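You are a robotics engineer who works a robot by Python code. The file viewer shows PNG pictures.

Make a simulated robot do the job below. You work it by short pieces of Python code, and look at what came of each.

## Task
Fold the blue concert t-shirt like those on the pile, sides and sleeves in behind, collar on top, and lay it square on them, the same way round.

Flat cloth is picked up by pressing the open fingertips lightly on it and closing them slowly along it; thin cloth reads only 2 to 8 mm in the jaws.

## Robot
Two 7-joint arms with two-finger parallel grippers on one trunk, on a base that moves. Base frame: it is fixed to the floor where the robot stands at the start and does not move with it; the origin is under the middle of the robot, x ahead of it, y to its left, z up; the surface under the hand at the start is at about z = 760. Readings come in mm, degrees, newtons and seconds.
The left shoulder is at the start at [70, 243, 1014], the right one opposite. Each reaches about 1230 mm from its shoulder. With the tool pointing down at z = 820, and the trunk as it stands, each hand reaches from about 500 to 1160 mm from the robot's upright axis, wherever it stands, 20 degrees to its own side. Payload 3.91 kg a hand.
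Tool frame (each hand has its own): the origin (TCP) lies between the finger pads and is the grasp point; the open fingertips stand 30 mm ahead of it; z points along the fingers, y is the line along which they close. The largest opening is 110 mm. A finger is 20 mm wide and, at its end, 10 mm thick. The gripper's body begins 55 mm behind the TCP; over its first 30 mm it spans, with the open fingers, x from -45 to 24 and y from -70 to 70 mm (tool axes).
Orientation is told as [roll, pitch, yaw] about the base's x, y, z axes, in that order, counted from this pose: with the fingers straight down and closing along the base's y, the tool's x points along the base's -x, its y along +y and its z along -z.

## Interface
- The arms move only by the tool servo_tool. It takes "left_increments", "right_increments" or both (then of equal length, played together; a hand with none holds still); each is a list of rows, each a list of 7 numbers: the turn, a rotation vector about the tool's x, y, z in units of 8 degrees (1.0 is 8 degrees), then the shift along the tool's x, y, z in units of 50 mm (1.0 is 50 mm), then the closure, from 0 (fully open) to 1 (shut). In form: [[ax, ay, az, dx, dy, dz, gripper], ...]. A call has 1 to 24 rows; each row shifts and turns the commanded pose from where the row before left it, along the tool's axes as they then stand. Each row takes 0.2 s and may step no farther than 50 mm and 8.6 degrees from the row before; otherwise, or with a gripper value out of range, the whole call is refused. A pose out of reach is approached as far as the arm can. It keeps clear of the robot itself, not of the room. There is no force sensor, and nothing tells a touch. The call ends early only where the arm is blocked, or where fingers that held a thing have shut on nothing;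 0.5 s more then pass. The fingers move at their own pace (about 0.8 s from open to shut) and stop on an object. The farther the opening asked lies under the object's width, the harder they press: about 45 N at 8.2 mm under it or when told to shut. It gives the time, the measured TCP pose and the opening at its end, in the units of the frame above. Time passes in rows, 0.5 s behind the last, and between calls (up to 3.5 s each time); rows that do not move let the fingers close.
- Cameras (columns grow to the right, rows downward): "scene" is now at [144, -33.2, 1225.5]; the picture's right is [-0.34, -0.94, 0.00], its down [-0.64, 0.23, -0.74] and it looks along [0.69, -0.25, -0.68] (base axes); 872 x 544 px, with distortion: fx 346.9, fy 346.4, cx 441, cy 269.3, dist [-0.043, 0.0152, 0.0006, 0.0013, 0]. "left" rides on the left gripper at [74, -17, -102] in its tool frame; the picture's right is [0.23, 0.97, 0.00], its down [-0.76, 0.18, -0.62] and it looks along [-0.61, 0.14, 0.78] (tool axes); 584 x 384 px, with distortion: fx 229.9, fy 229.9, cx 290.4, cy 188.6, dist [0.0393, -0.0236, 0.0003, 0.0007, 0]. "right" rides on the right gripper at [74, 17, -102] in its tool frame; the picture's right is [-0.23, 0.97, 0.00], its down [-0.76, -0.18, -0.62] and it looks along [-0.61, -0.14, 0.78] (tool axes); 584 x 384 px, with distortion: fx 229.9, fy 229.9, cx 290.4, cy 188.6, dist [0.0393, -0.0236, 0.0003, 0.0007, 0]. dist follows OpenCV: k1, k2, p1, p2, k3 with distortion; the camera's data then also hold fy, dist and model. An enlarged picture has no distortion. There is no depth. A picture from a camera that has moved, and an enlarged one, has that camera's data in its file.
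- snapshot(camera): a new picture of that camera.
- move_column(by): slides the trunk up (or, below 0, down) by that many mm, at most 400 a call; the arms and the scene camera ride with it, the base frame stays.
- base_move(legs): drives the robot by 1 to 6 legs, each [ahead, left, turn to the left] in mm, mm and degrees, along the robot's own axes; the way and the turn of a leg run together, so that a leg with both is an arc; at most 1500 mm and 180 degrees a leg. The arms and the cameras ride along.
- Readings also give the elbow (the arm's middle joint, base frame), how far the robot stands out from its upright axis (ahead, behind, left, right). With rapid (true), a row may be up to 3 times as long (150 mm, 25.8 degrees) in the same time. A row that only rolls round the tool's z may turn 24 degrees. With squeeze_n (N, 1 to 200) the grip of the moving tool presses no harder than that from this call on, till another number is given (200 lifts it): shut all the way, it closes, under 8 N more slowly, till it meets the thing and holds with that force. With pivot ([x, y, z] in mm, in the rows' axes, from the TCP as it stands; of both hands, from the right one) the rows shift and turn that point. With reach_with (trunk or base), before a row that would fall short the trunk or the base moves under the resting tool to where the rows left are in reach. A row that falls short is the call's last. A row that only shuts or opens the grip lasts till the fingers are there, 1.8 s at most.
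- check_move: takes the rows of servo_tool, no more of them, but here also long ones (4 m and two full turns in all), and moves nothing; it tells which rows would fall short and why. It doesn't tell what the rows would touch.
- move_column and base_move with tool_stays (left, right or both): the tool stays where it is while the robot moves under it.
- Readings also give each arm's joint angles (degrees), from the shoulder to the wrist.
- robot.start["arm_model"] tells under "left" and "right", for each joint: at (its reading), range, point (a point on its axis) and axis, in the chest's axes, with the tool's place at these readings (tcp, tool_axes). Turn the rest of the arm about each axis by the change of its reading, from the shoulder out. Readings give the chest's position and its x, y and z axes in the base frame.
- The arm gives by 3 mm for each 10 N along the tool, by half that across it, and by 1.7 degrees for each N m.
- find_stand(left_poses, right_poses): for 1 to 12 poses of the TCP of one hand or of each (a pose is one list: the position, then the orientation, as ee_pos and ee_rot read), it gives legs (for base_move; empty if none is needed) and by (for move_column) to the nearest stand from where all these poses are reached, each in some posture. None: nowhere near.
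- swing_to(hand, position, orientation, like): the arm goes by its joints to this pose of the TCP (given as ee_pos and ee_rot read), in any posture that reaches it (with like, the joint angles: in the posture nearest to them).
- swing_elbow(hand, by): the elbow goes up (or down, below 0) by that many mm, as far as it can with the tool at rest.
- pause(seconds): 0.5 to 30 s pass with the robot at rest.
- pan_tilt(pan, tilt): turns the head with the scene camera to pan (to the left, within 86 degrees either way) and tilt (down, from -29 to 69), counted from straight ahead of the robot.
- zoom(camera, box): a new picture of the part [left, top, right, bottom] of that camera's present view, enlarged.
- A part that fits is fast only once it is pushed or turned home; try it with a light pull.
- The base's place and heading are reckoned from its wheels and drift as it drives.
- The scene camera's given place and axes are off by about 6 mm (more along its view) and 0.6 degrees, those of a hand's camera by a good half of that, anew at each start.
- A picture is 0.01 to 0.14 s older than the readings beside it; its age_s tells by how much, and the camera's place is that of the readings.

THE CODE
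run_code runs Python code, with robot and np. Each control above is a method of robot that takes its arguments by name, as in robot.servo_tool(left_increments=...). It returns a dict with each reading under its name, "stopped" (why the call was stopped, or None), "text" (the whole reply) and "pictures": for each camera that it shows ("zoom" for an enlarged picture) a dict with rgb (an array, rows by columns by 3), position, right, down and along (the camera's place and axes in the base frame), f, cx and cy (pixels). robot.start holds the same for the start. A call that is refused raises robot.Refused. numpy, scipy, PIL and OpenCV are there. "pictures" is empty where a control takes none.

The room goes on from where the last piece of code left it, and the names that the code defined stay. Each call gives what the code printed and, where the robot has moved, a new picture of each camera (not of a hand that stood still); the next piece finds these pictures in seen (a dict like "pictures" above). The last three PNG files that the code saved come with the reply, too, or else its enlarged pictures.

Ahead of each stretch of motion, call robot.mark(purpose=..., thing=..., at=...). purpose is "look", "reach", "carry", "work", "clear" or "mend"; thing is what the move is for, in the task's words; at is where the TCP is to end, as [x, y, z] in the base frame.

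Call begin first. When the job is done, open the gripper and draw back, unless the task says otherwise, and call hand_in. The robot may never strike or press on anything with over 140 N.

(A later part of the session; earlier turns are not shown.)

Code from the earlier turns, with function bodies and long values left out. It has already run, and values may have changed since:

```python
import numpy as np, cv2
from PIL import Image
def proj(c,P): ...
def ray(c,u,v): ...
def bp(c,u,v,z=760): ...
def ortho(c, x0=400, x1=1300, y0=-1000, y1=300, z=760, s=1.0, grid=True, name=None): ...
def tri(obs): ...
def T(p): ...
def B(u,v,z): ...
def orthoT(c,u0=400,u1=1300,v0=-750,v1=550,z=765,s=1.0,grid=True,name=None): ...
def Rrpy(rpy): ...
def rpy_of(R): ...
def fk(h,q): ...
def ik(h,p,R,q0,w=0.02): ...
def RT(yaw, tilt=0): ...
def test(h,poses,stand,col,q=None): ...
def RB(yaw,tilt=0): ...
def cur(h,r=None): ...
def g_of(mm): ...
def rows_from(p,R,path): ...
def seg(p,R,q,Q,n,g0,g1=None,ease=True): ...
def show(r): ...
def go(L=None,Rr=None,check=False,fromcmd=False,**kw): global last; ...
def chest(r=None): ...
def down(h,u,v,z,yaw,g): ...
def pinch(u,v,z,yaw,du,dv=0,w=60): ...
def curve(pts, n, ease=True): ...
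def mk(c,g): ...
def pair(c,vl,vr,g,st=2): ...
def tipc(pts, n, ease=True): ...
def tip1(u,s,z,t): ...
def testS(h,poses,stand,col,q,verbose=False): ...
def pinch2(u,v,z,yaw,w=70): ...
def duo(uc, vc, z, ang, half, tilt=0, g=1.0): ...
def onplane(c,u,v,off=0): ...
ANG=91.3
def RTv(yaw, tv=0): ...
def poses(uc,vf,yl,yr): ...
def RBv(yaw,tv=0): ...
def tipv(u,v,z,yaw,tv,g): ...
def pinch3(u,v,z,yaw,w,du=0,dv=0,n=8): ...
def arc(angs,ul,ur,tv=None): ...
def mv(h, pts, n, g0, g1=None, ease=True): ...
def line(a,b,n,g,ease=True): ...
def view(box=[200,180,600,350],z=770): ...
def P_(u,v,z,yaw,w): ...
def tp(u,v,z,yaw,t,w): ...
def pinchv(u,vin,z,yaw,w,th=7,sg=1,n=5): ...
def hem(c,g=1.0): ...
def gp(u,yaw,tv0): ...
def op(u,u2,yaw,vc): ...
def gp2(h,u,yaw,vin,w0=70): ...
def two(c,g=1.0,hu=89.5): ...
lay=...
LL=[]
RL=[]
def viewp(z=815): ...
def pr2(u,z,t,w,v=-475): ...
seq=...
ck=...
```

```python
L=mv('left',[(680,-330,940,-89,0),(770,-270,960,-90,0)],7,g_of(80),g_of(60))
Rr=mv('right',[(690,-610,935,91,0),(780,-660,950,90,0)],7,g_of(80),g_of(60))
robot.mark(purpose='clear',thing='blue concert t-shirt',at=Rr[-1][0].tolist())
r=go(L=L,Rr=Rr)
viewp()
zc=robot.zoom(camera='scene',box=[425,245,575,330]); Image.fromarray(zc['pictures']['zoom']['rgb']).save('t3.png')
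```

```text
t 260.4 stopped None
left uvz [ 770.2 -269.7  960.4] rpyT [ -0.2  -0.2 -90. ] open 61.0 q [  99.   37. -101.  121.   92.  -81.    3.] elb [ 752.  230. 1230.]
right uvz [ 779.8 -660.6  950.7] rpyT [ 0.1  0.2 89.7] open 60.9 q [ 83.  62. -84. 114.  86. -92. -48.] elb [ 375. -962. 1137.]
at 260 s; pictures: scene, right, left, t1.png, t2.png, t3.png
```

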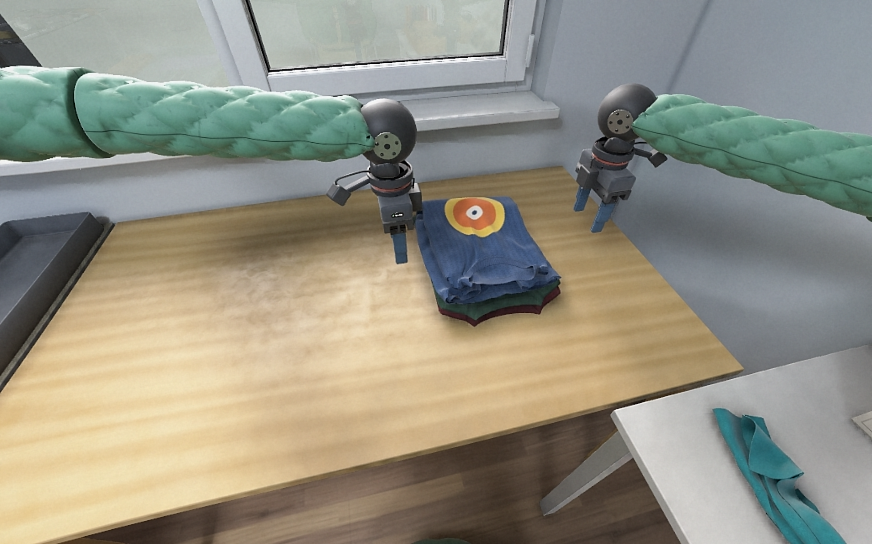

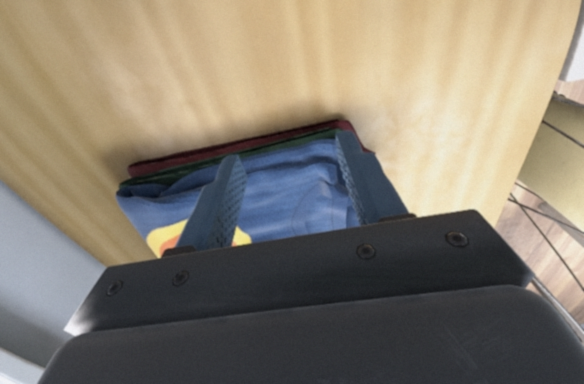

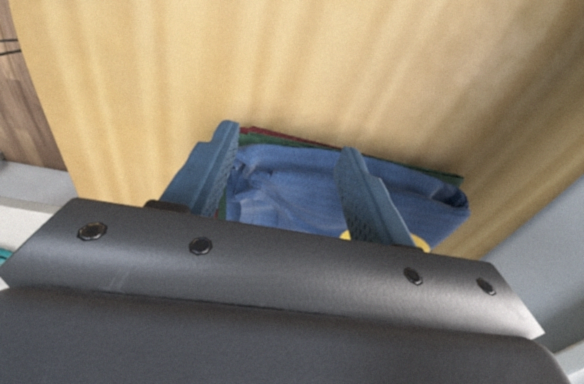

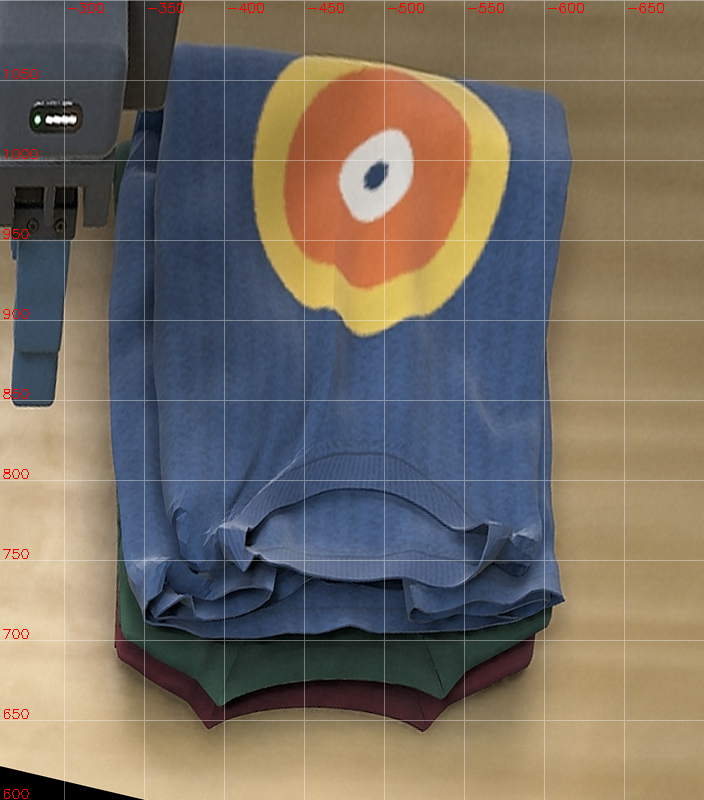

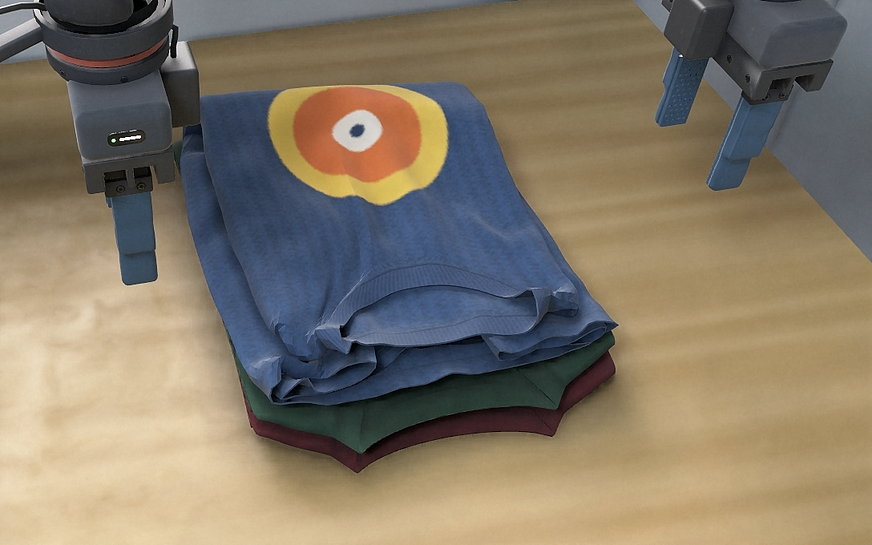

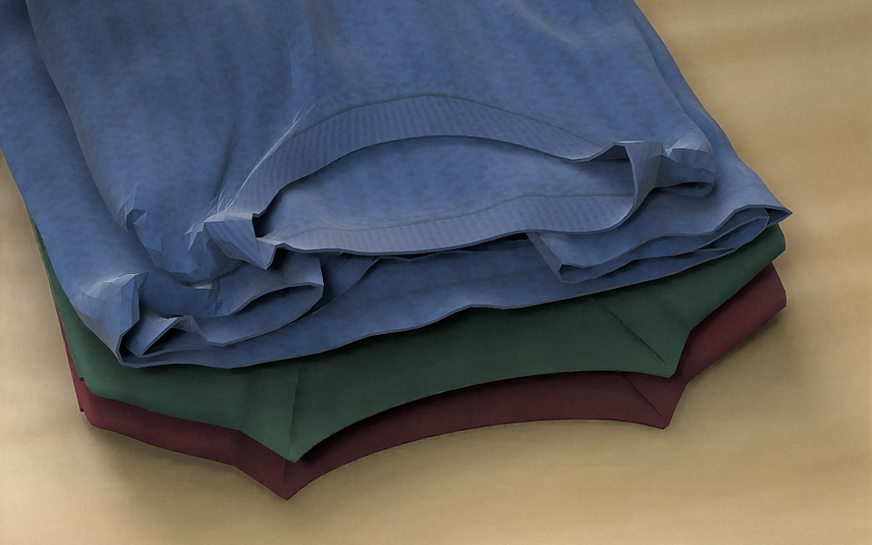

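```python
L=mv('left',[(752,-340,925,-90,0),(745,-378,893,-90,0)],6,g_of(60),g_of(44))
Rr=mv('right',[(755,-605,920,90,0),(748,-578,893,90,0)],6,g_of(60),g_of(44))
robot.mark(purpose='mend',thing='blue concert t-shirt, reach for its shoulders on the pile',at=Rr[-1][0].tolist())
Sprev=robot.zoom(camera='scene',box=[425,245,575,330])['pictures']['zoom']
r=go(L=L,Rr=Rr)
Ph=dict(left=robot.snapshot(camera='left')['pictures']['left'],right=robot.snapshot(camera='right')['pictures']['right'])
zl=robot.zoom(camera='left',box=[170,40,430,220])['pictures']['zoom']; zr=robot.zoom(camera='right',box=[170,40,430,220])['pictures']['zoom']
Image.fromarray(np.hstack([cv2.resize(zl['rgb'],None,fx=1.4,fy=1.4,interpolation=cv2.INTER_CUBIC),cv2.resize(zr['rgb'],None,fx=1.4,fy=1.4,interpolation=cv2.INTER_CUBIC)])).save('t1.png')
a=orthoT(Ph['left'],u0=670,u1=850,v0=-480,v1=-310,z=825,s=4); b=orthoT(Ph['right'],u0=670,u1=850,v0=-640,v1=-470,z=825,s=4)
Image.fromarray(np.hstack([a,b])).save('t2.png')
orthoT(Sprev,u0=670,u1=850,v0=-640,v1=-310,z=825,s=4,name='t3.png');
```

```text
t 262.1 stopped None
left uvz [ 744.4 -378.8  892.7] rpyT [  0.2   0.3 -90. ] open 44.1 q [  94.   24. -103.  115.   88.  -78.   11.] elb [ 790.  111. 1194.]
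right uvz [ 748.  -577.9  893. ] rpyT [-0.1 -0.2 90. ] open 43.9 q [ 79.  58. -86. 120.  82. -88. -38.] elb [ 404. -947. 1112.]
at 262 s; pictures: scene, right, left, t1.png, t2.png, t3.png
```

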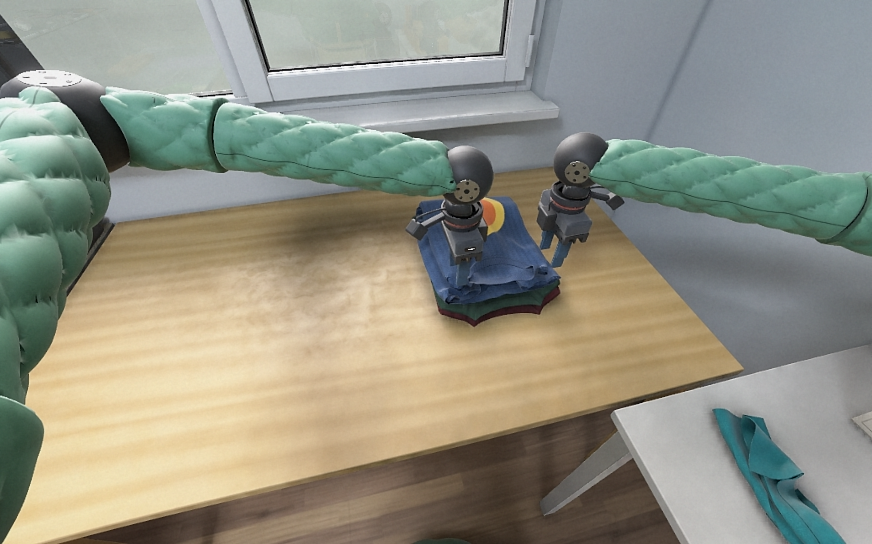

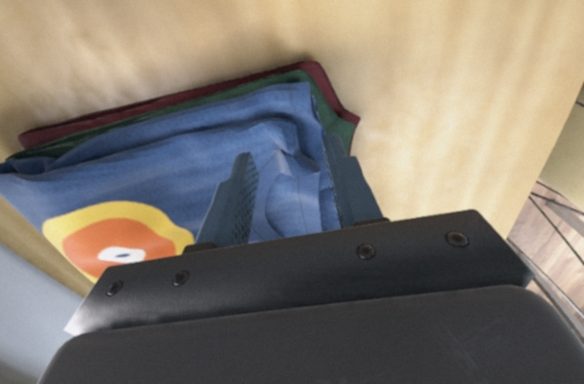

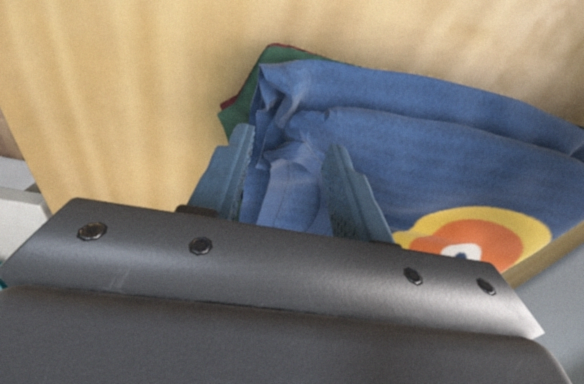

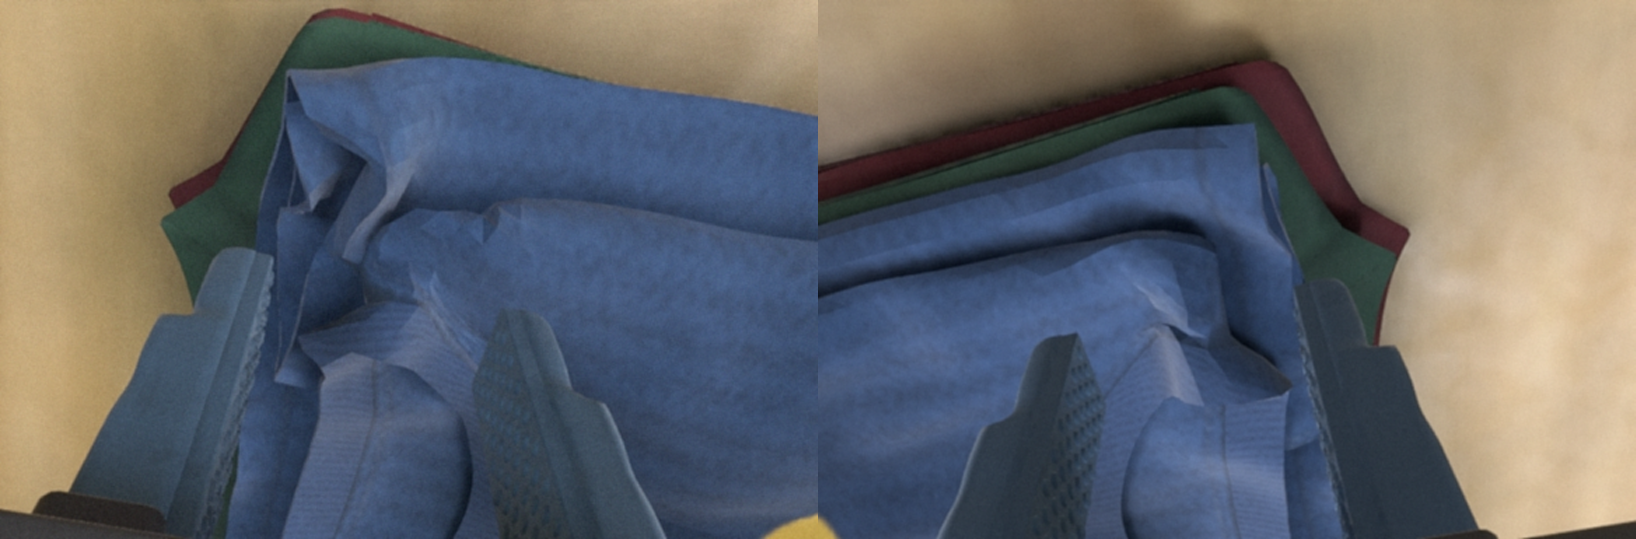

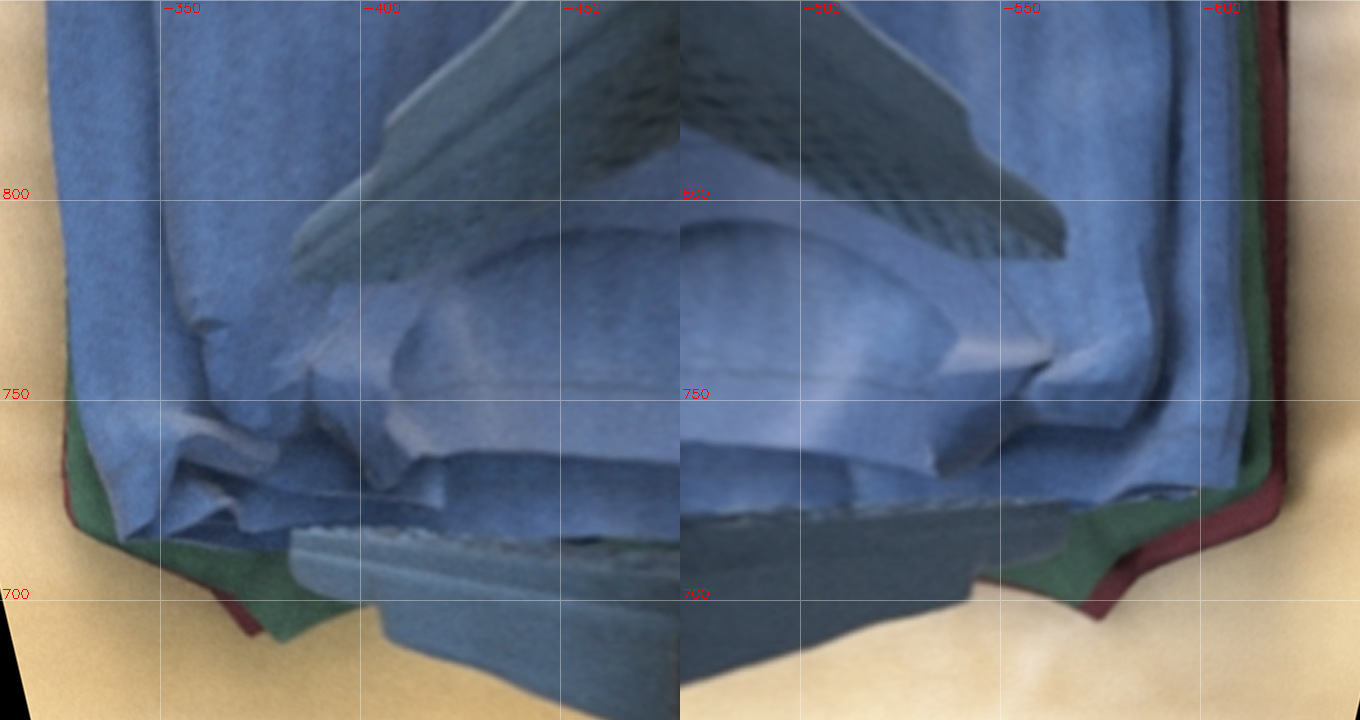

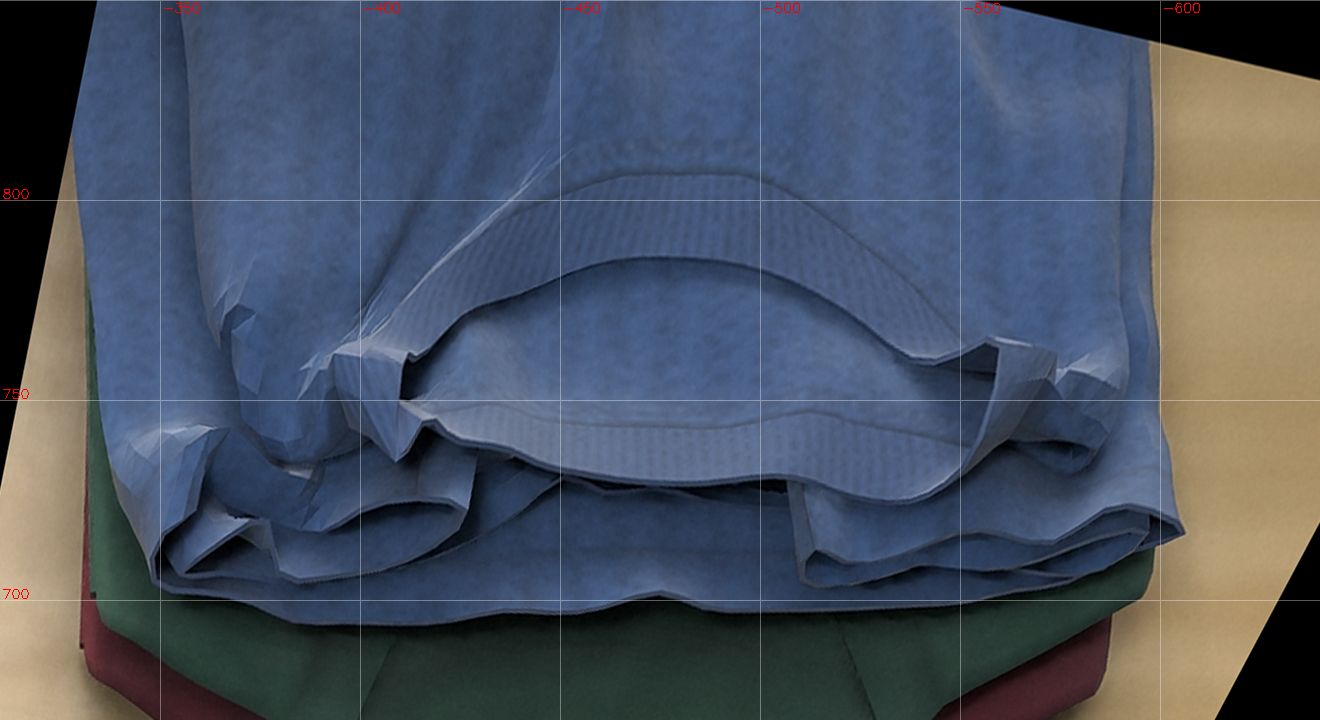

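```python
viewp()
print(cur('left'), cur('right'))
```

```text
(array([ 519.2, -654.3,  892.7]), array([[ 0.41627509,  0.90922296,  0.00535344],
       [ 0.90922365, -0.41629487,  0.00330761],
       [ 0.00523596,  0.0034906 , -0.9999802 ]])) (array([ 439.6, -836.8,  893. ]), array([[-0.41627826, -0.90923219,  0.00304   ],
       [-0.90923057,  0.4162857 ,  0.00244727],
       [-0.00349065, -0.00174532, -0.99999238]]))
at 262 s; pictures: t1.png, t2.png
```

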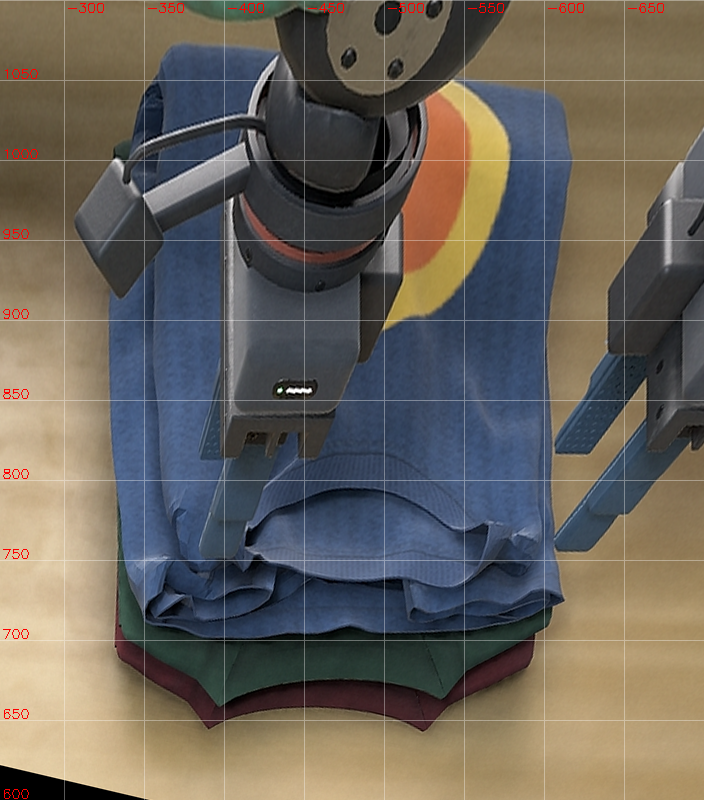

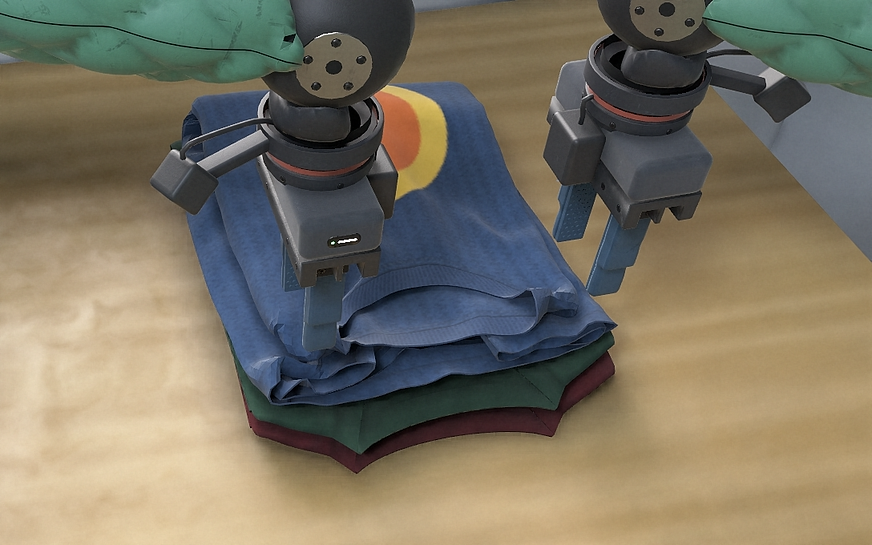

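```python
pl=robot.snapshot(camera='left')['pictures']['left']; pr=robot.snapshot(camera='right')['pictures']['right']
zl=robot.zoom(camera='left',box=[140,90,440,330])['pictures']['zoom']
zr=robot.zoom(camera='right',box=[140,90,440,330])['pictures']['zoom']
zs=robot.zoom(camera='scene',box=[430,245,570,335])['pictures']['zoom']
Image.fromarray(zl['rgb']).save('a1.png');Image.fromarray(zr['rgb']).save('a2.png');Image.fromarray(zs['rgb']).save('a3.png')
print(T(np.array(zl['position'])),T(np.array(zr['position'])),T(np.array(zs['position'])))
```

```text
[ 726.71312918 -306.17270923  994.8       ] [ 729.75650415 -651.77392143  993.9       ] [ 290.02797506 -243.35474863 1374.7       ]
at 262 s; pictures: a1.png, a2.png, a3.png
```

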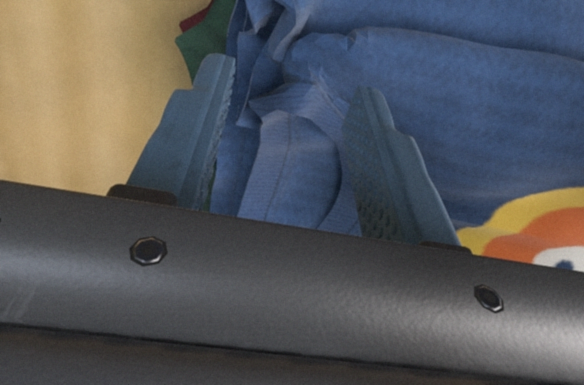

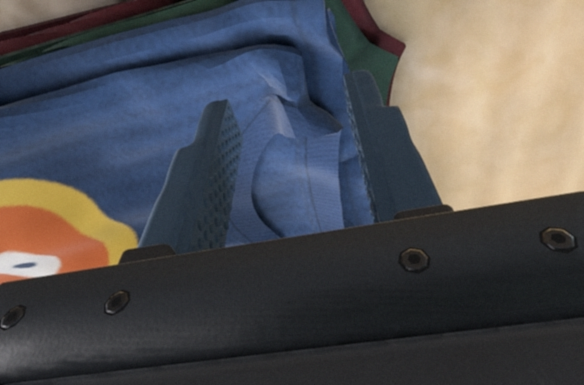

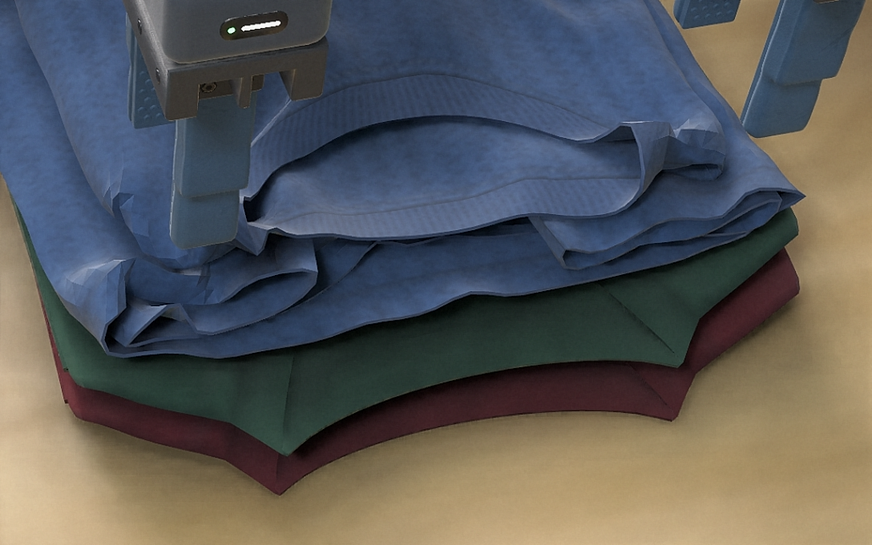

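```python
zl2=robot.zoom(camera='left',box=[225,95,365,215])['pictures']['zoom']
zr2=robot.zoom(camera='right',box=[225,85,365,205])['pictures']['zoom']
orthoT(zl2,u0=690,u1=810,v0=-450,v1=-320,z=826,s=4,name='b1.png')
orthoT(zs,u0=690,u1=810,v0=-450,v1=-320,z=826,s=4,name='b2.png')
orthoT(zr2,u0=690,u1=810,v0=-630,v1=-500,z=826,s=4,name='b3.png')
orthoT(zs,u0=690,u1=810,v0=-630,v1=-500,z=826,s=4,name='b4.png')
ims=[np.array(Image.open(f'b{i}.png').convert('RGB')) for i in (1,2,3,4)]
Image.fromarray(np.vstack([np.hstack([ims[0],ims[2]]),np.hstack([ims[1],ims[3]])])).save('b5.png')
Image.fromarray(zl2['rgb']).save('b6.png');Image.fromarray(zr2['rgb']).save('b7.png')
```

```text
at 262 s; pictures: b5.png, b6.png, b7.png
```

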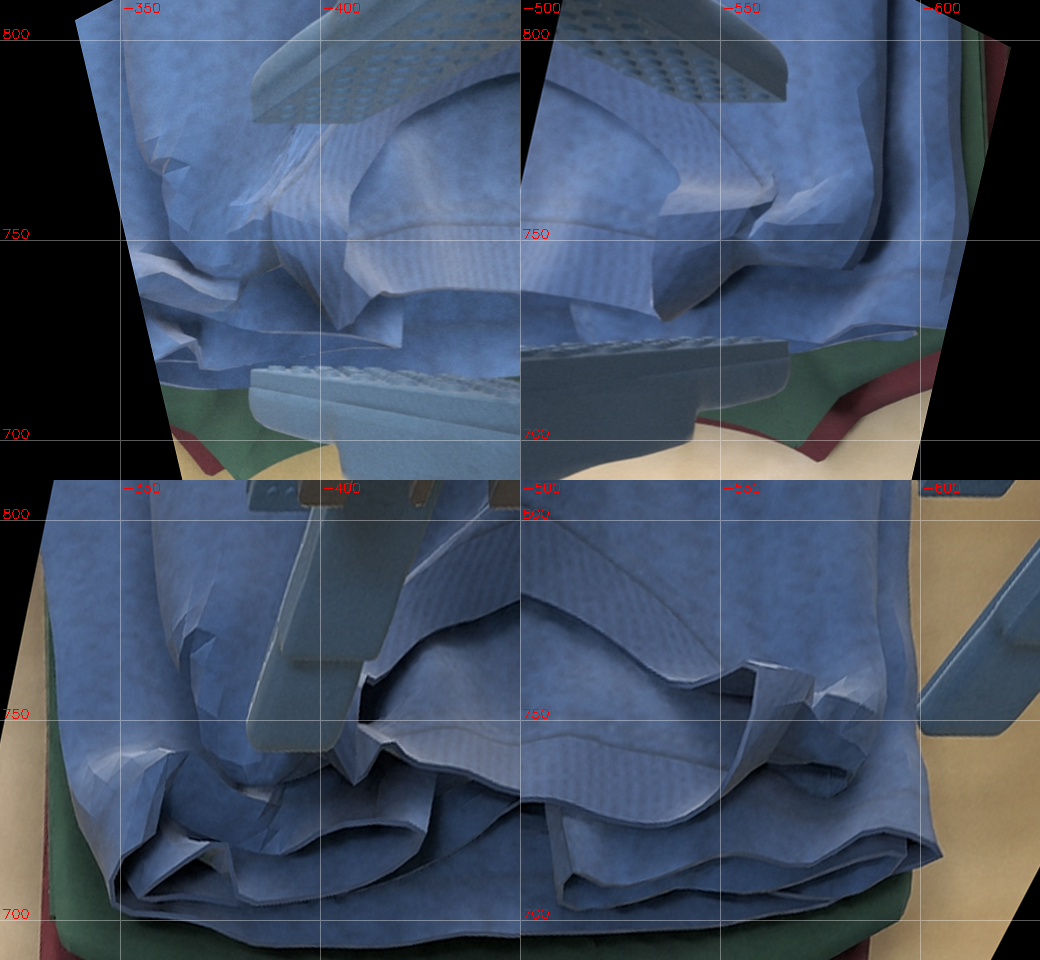

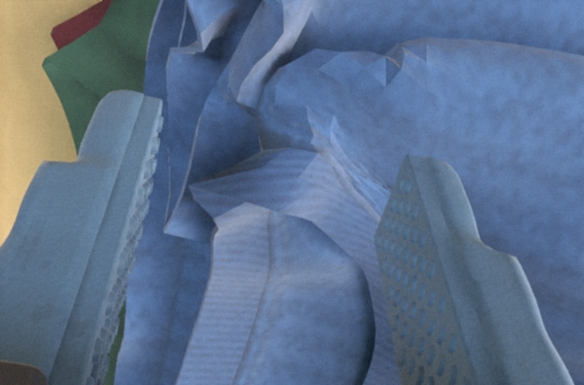

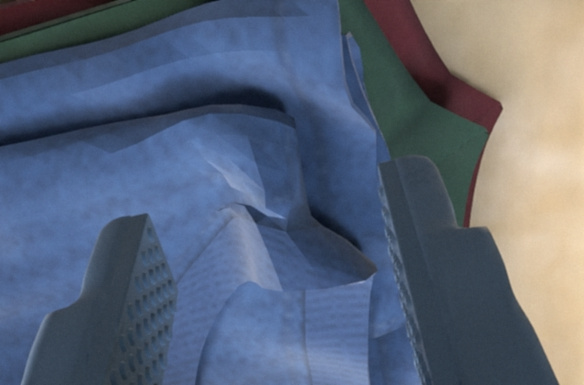

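```python
robot.mark(purpose='reach',thing='shoulders of the blue concert t-shirt',at=list(B(752,-390,848)))
L=mv('left',[(752,-390,868,-90,0),(752,-390,848,-90,0)],6,g_of(44),g_of(32))
Rr=mv('right',[(754,-565,868,90,0),(754,-565,846,90,0)],6,g_of(44),g_of(32))
r=go(L,Rr)
def looks():
    global zl2,zr2,zs
    zl2=robot.zoom(camera='left',box=[200,90,400,250])['pictures']['zoom']
    zr2=robot.zoom(camera='right',box=[190,90,390,250])['pictures']['zoom']
    zs=robot.zoom(camera='scene',box=[430,245,570,335])['pictures']['zoom']
    Image.fromarray(zl2['rgb']).save('a1.png');Image.fromarray(zr2['rgb']).save('a2.png');Image.fromarray(zs['rgb']).save('a3.png')
looks()
```

```text
t 264.0 stopped None
left uvz [ 753.  -389.5  848.1] rpyT [ -0.2   0.1 -90. ] open 31.0 q [  91.   22. -105.  112.   84.  -76.   10.] elb [ 793.   97. 1168.]
right uvz [ 754.4 -564.6  845.9] rpyT [ 0.1  0.2 90. ] open 31.9 q [ 76.  56. -88. 119.  78. -86. -37.] elb [ 419. -937. 1091.]
at 264 s; pictures: scene, right, left, a1.png, a2.png, a3.png
```

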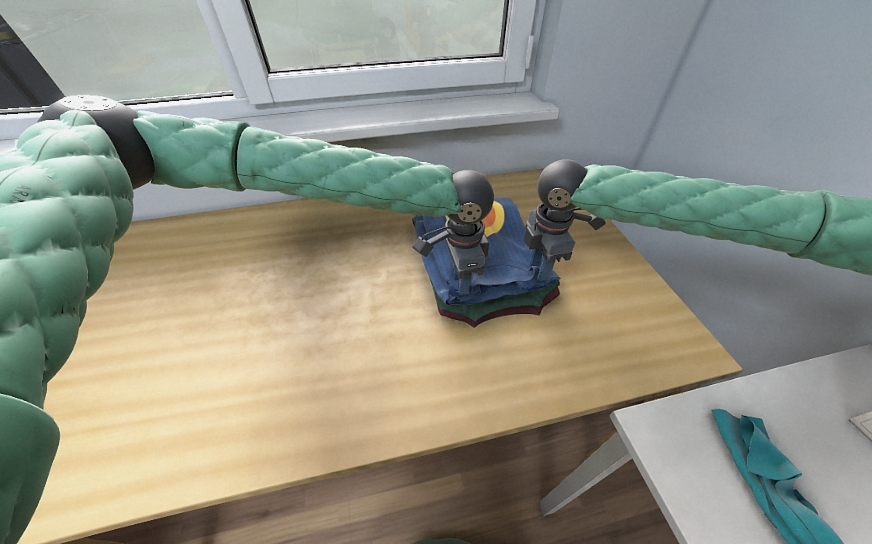

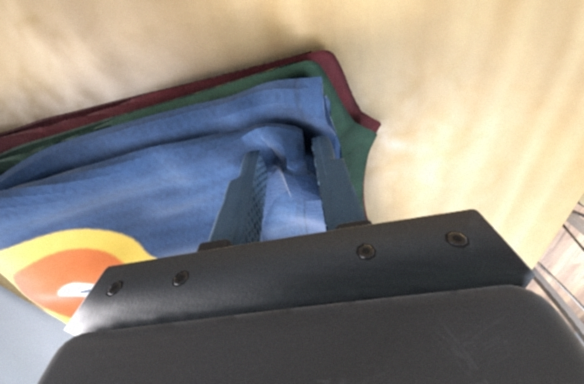

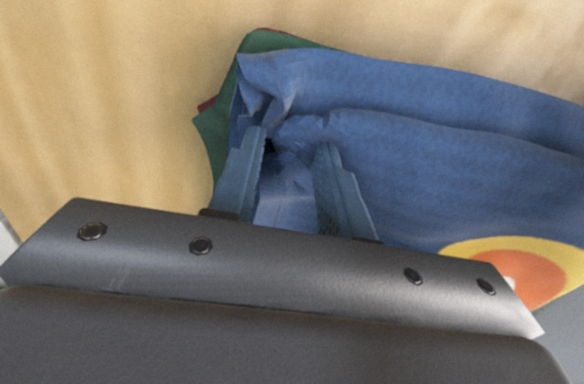

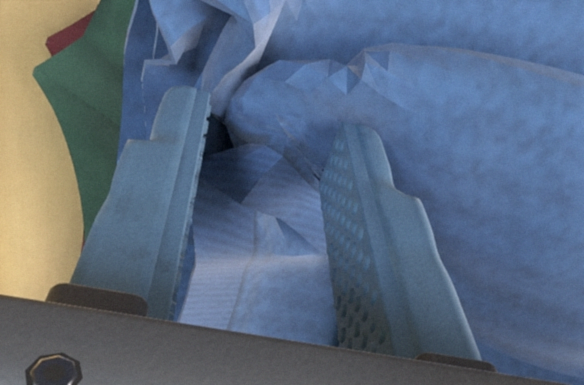

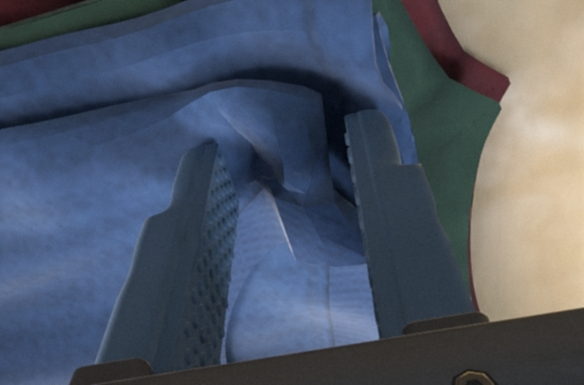

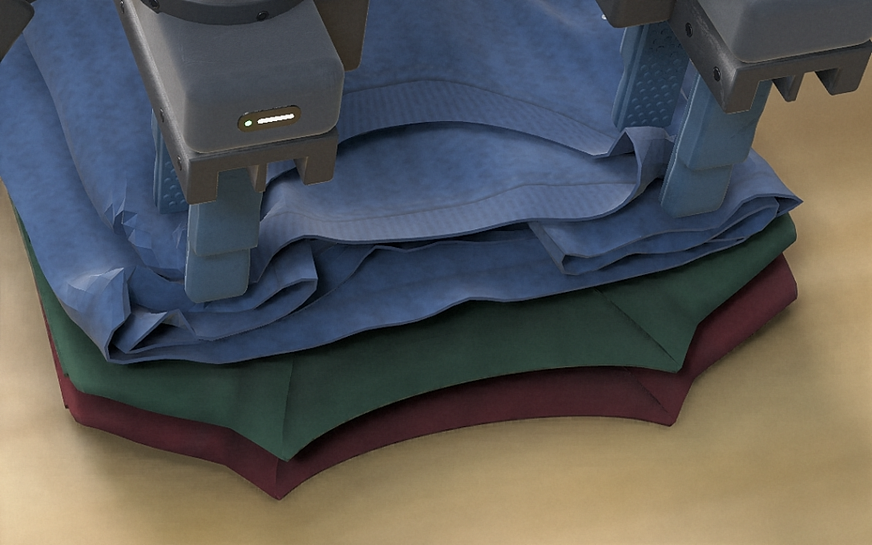

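```python
robot.mark(purpose='reach',thing='shoulders of the blue concert t-shirt',at=list(B(744,-390,846)))
n=7
L=[P_(752-8*(i+1)/n,-390,848-2*min(1,(i+1)/3),-90,31*(1-(i+1)/n)) for i in range(n)]
Rr=[P_(754-8*(i+1)/n,-565,846-1.5*min(1,(i+1)/3),90,31*(1-(i+1)/n)) for i in range(n)]
L+=[L[-1]]*2; Rr+=[Rr[-1]]*2
print(g_of(0))
r=go(L,Rr,squeeze_n=12)
looks()
```

```text
1.0
t 266.5 stopped None
left uvz [ 744.3 -389.6  845.9] rpyT [ -0.1  -0.3 -89.8] open 3.4 q [  90.   22. -105.  113.   84.  -76.   12.] elb [ 793.   98. 1165.]
right uvz [ 746.1 -564.8  844.9] rpyT [-0.1 -0.3 90.1] open 2.7 q [ 75.  56. -88. 120.  78. -85. -36.] elb [ 412. -940. 1090.]
at 267 s; pictures: scene, right, left, a1.png, a2.png, a3.png
```

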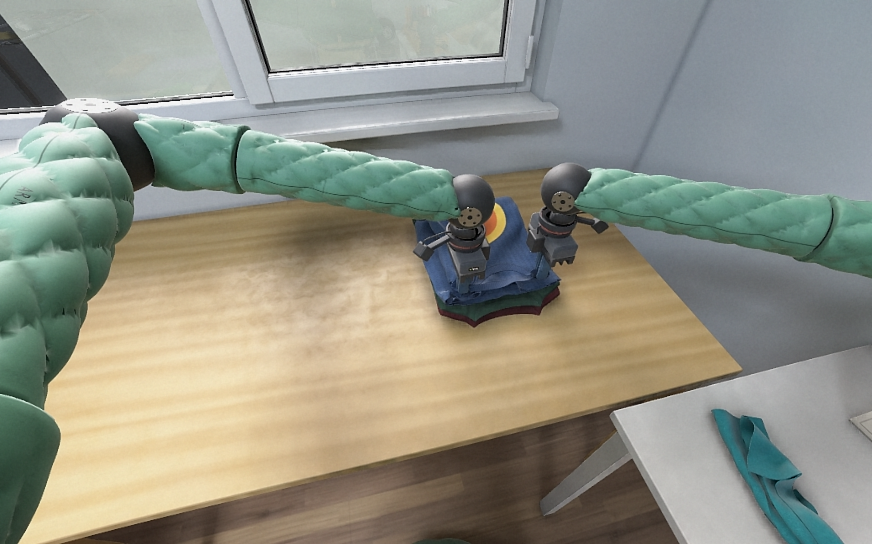

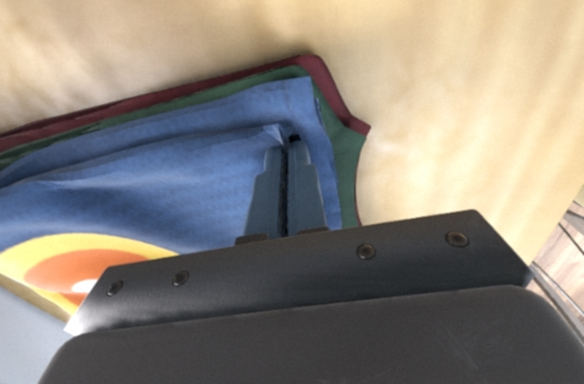

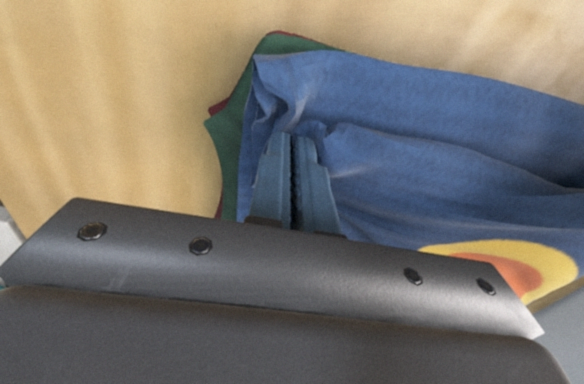

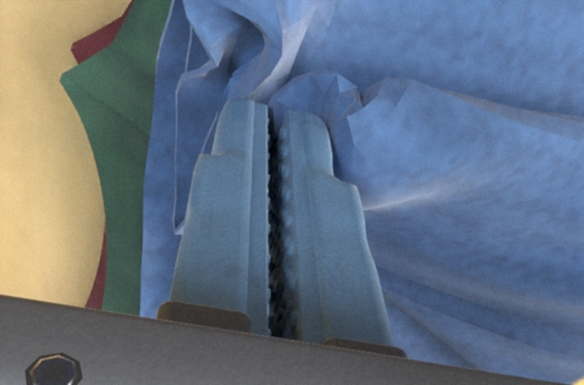

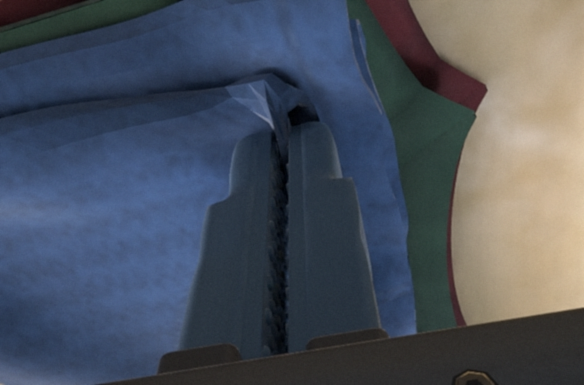

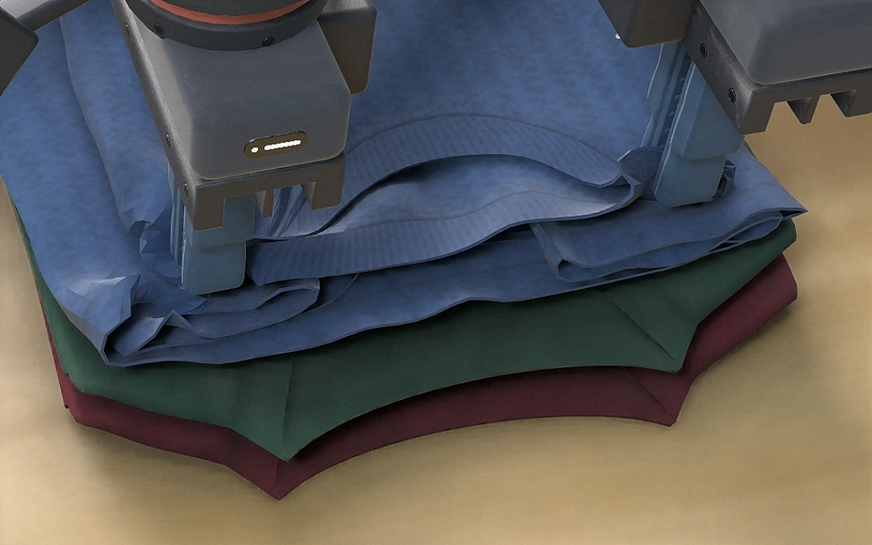

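```python
robot.mark(purpose='work',thing='collar end of the blue concert t-shirt',at=list(B(718,-378,862)))
L=mv('left',[(740,-387,864,-90,0),(728,-381,868,-90,0),(718,-378,862,-90,0)],8,1.0)
Rr=mv('right',[(742,-566,863,90,0),(729,-570,867,90,0),(718,-572,861,90,0)],8,1.0)
r=go(L,Rr)
looks(); viewp()
```

```text
t 268.6 stopped None
left uvz [ 717.6 -378.7  862.1] rpyT [  0.4  -0.  -90.3] open 3.3 q [  92.   23. -104.  117.   84.  -77.   14.] elb [ 792.  106. 1170.]
right uvz [ 718.2 -572.5  860.9] rpyT [ 0.   0.  90.1] open 2.9 q [ 76.  59. -87. 124.  79. -87. -36.] elb [ 390. -952. 1093.]
at 272 s; pictures: scene, right, left, a3.png, t1.png, t2.png
```

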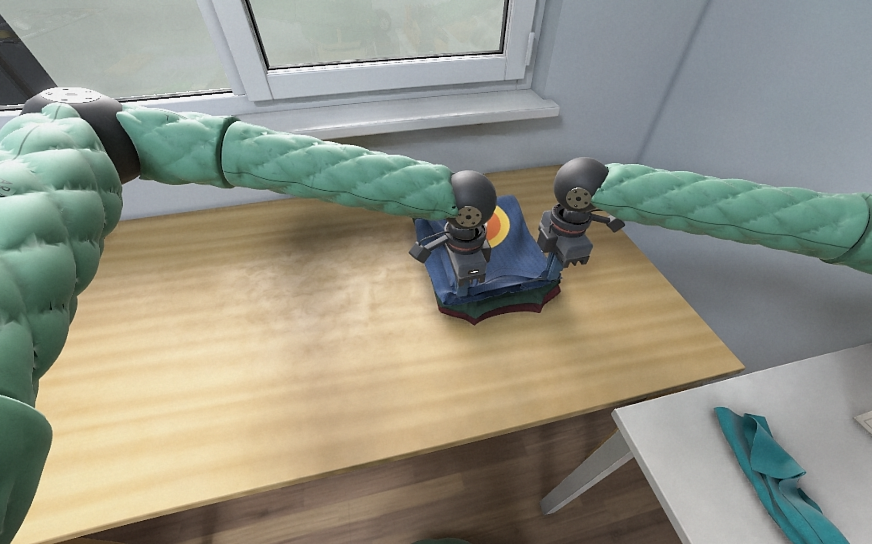

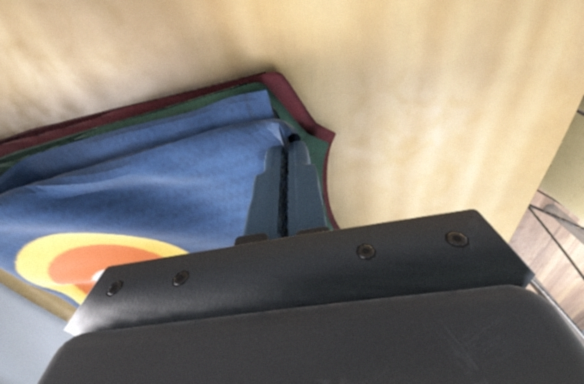

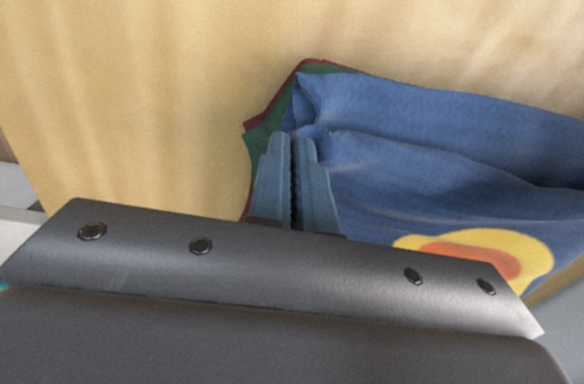

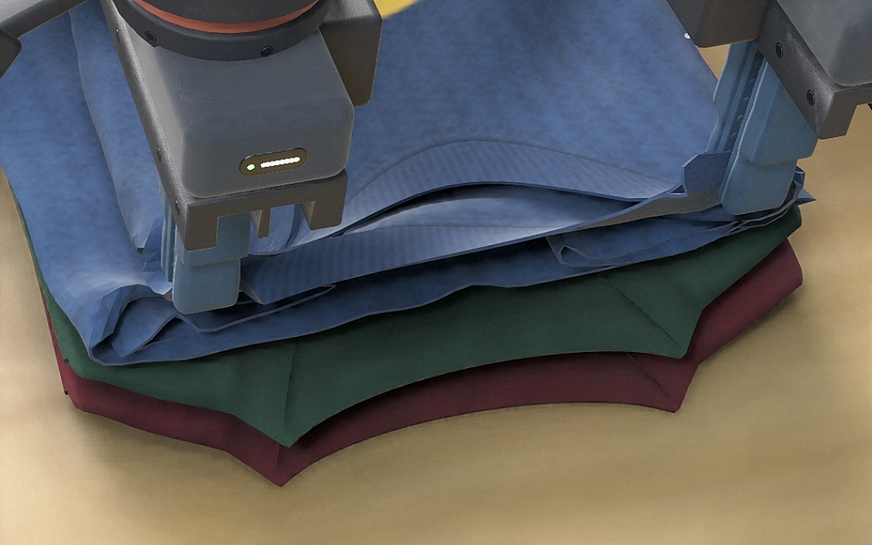

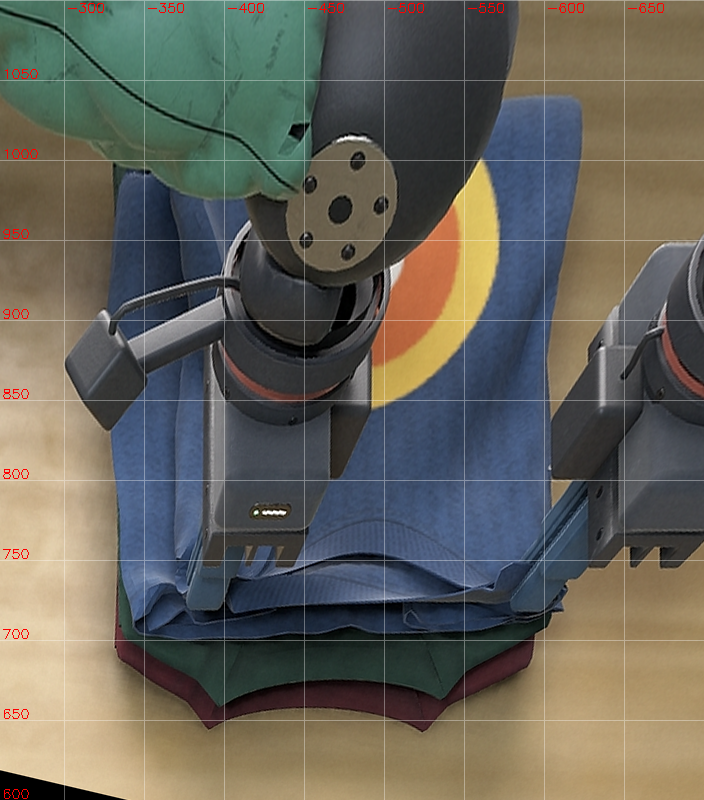

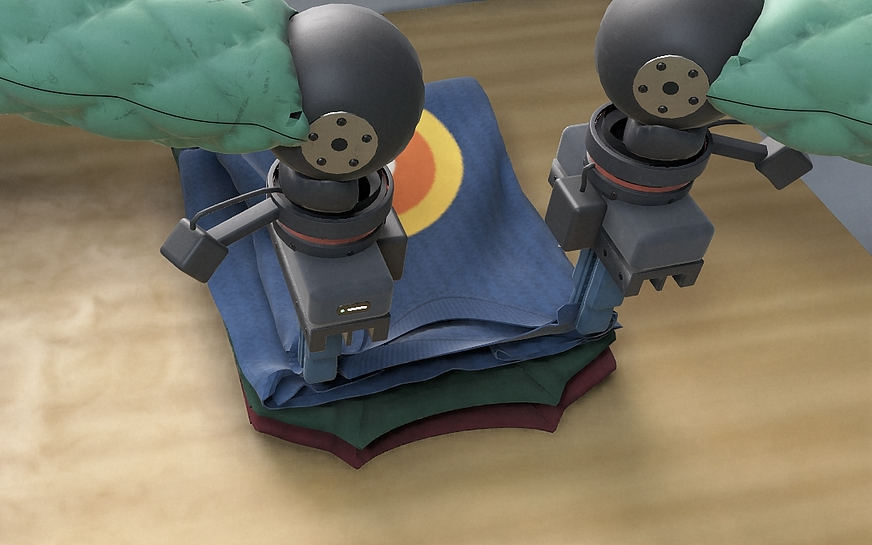

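```python
robot.mark(purpose='carry',thing='collar end of the blue concert t-shirt',at=list(B(716,-375,849)))
L=mv('left',[(716,-375,849,-90,0)],4,1.0)
Rr=mv('right',[(716,-569,848,90,0)],4,1.0)
r=go(L,Rr)
robot.mark(purpose='clear',thing='blue concert t-shirt',at=list(B(700,-365,915)))
n=5
L=[P_(716-13*(i+1)/n,-375,849,-90,3+29*(i+1)/n) for i in range(n)]
Rr=[P_(716-13*(i+1)/n,-569,848,90,3+29*(i+1)/n) for i in range(n)]
L+=[L[-1]];Rr+=[Rr[-1]]
for z,o in ((855,0),(868,1),(886,4),(903,8),(915,10)):
    L.append(P_(703-o*0.3,-375+o,z,-90,32+o)); Rr.append(P_(703-o*0.3,-569-o,z,90,32+o))
r=go(L,Rr)
looks(); viewp()
```

```text
t 273.5 stopped None
left uvz [ 715.9 -374.8  849.4] rpyT [ -0.1   0.1 -89.8] open 3.3 q [  91.   24. -105.  117.   84.  -77.   15.] elb [ 792.  108. 1162.]
right uvz [ 716.  -568.9  847.8] rpyT [ 0.   0.  90.1] open 2.9 q [ 75.  59. -87. 124.  78. -86. -35.] elb [ 391. -950. 1087.]
t 276.7 stopped None
left uvz [ 700.3 -365.1  914.9] rpyT [ -0.3   0.  -90.1] open 40.4 q [  95.   25. -101.  121.   89.  -80.   16.] elb [ 787.  123. 1199.]
right uvz [ 699.8 -579.1  915.1] rpyT [-0.1 -0.1 90.1] open 43.0 q [ 79.  62. -84. 127.  83. -90. -35.] elb [ 372. -961. 1114.]
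at 277 s; pictures: scene, right, left, a3.png, t1.png, t2.png
```

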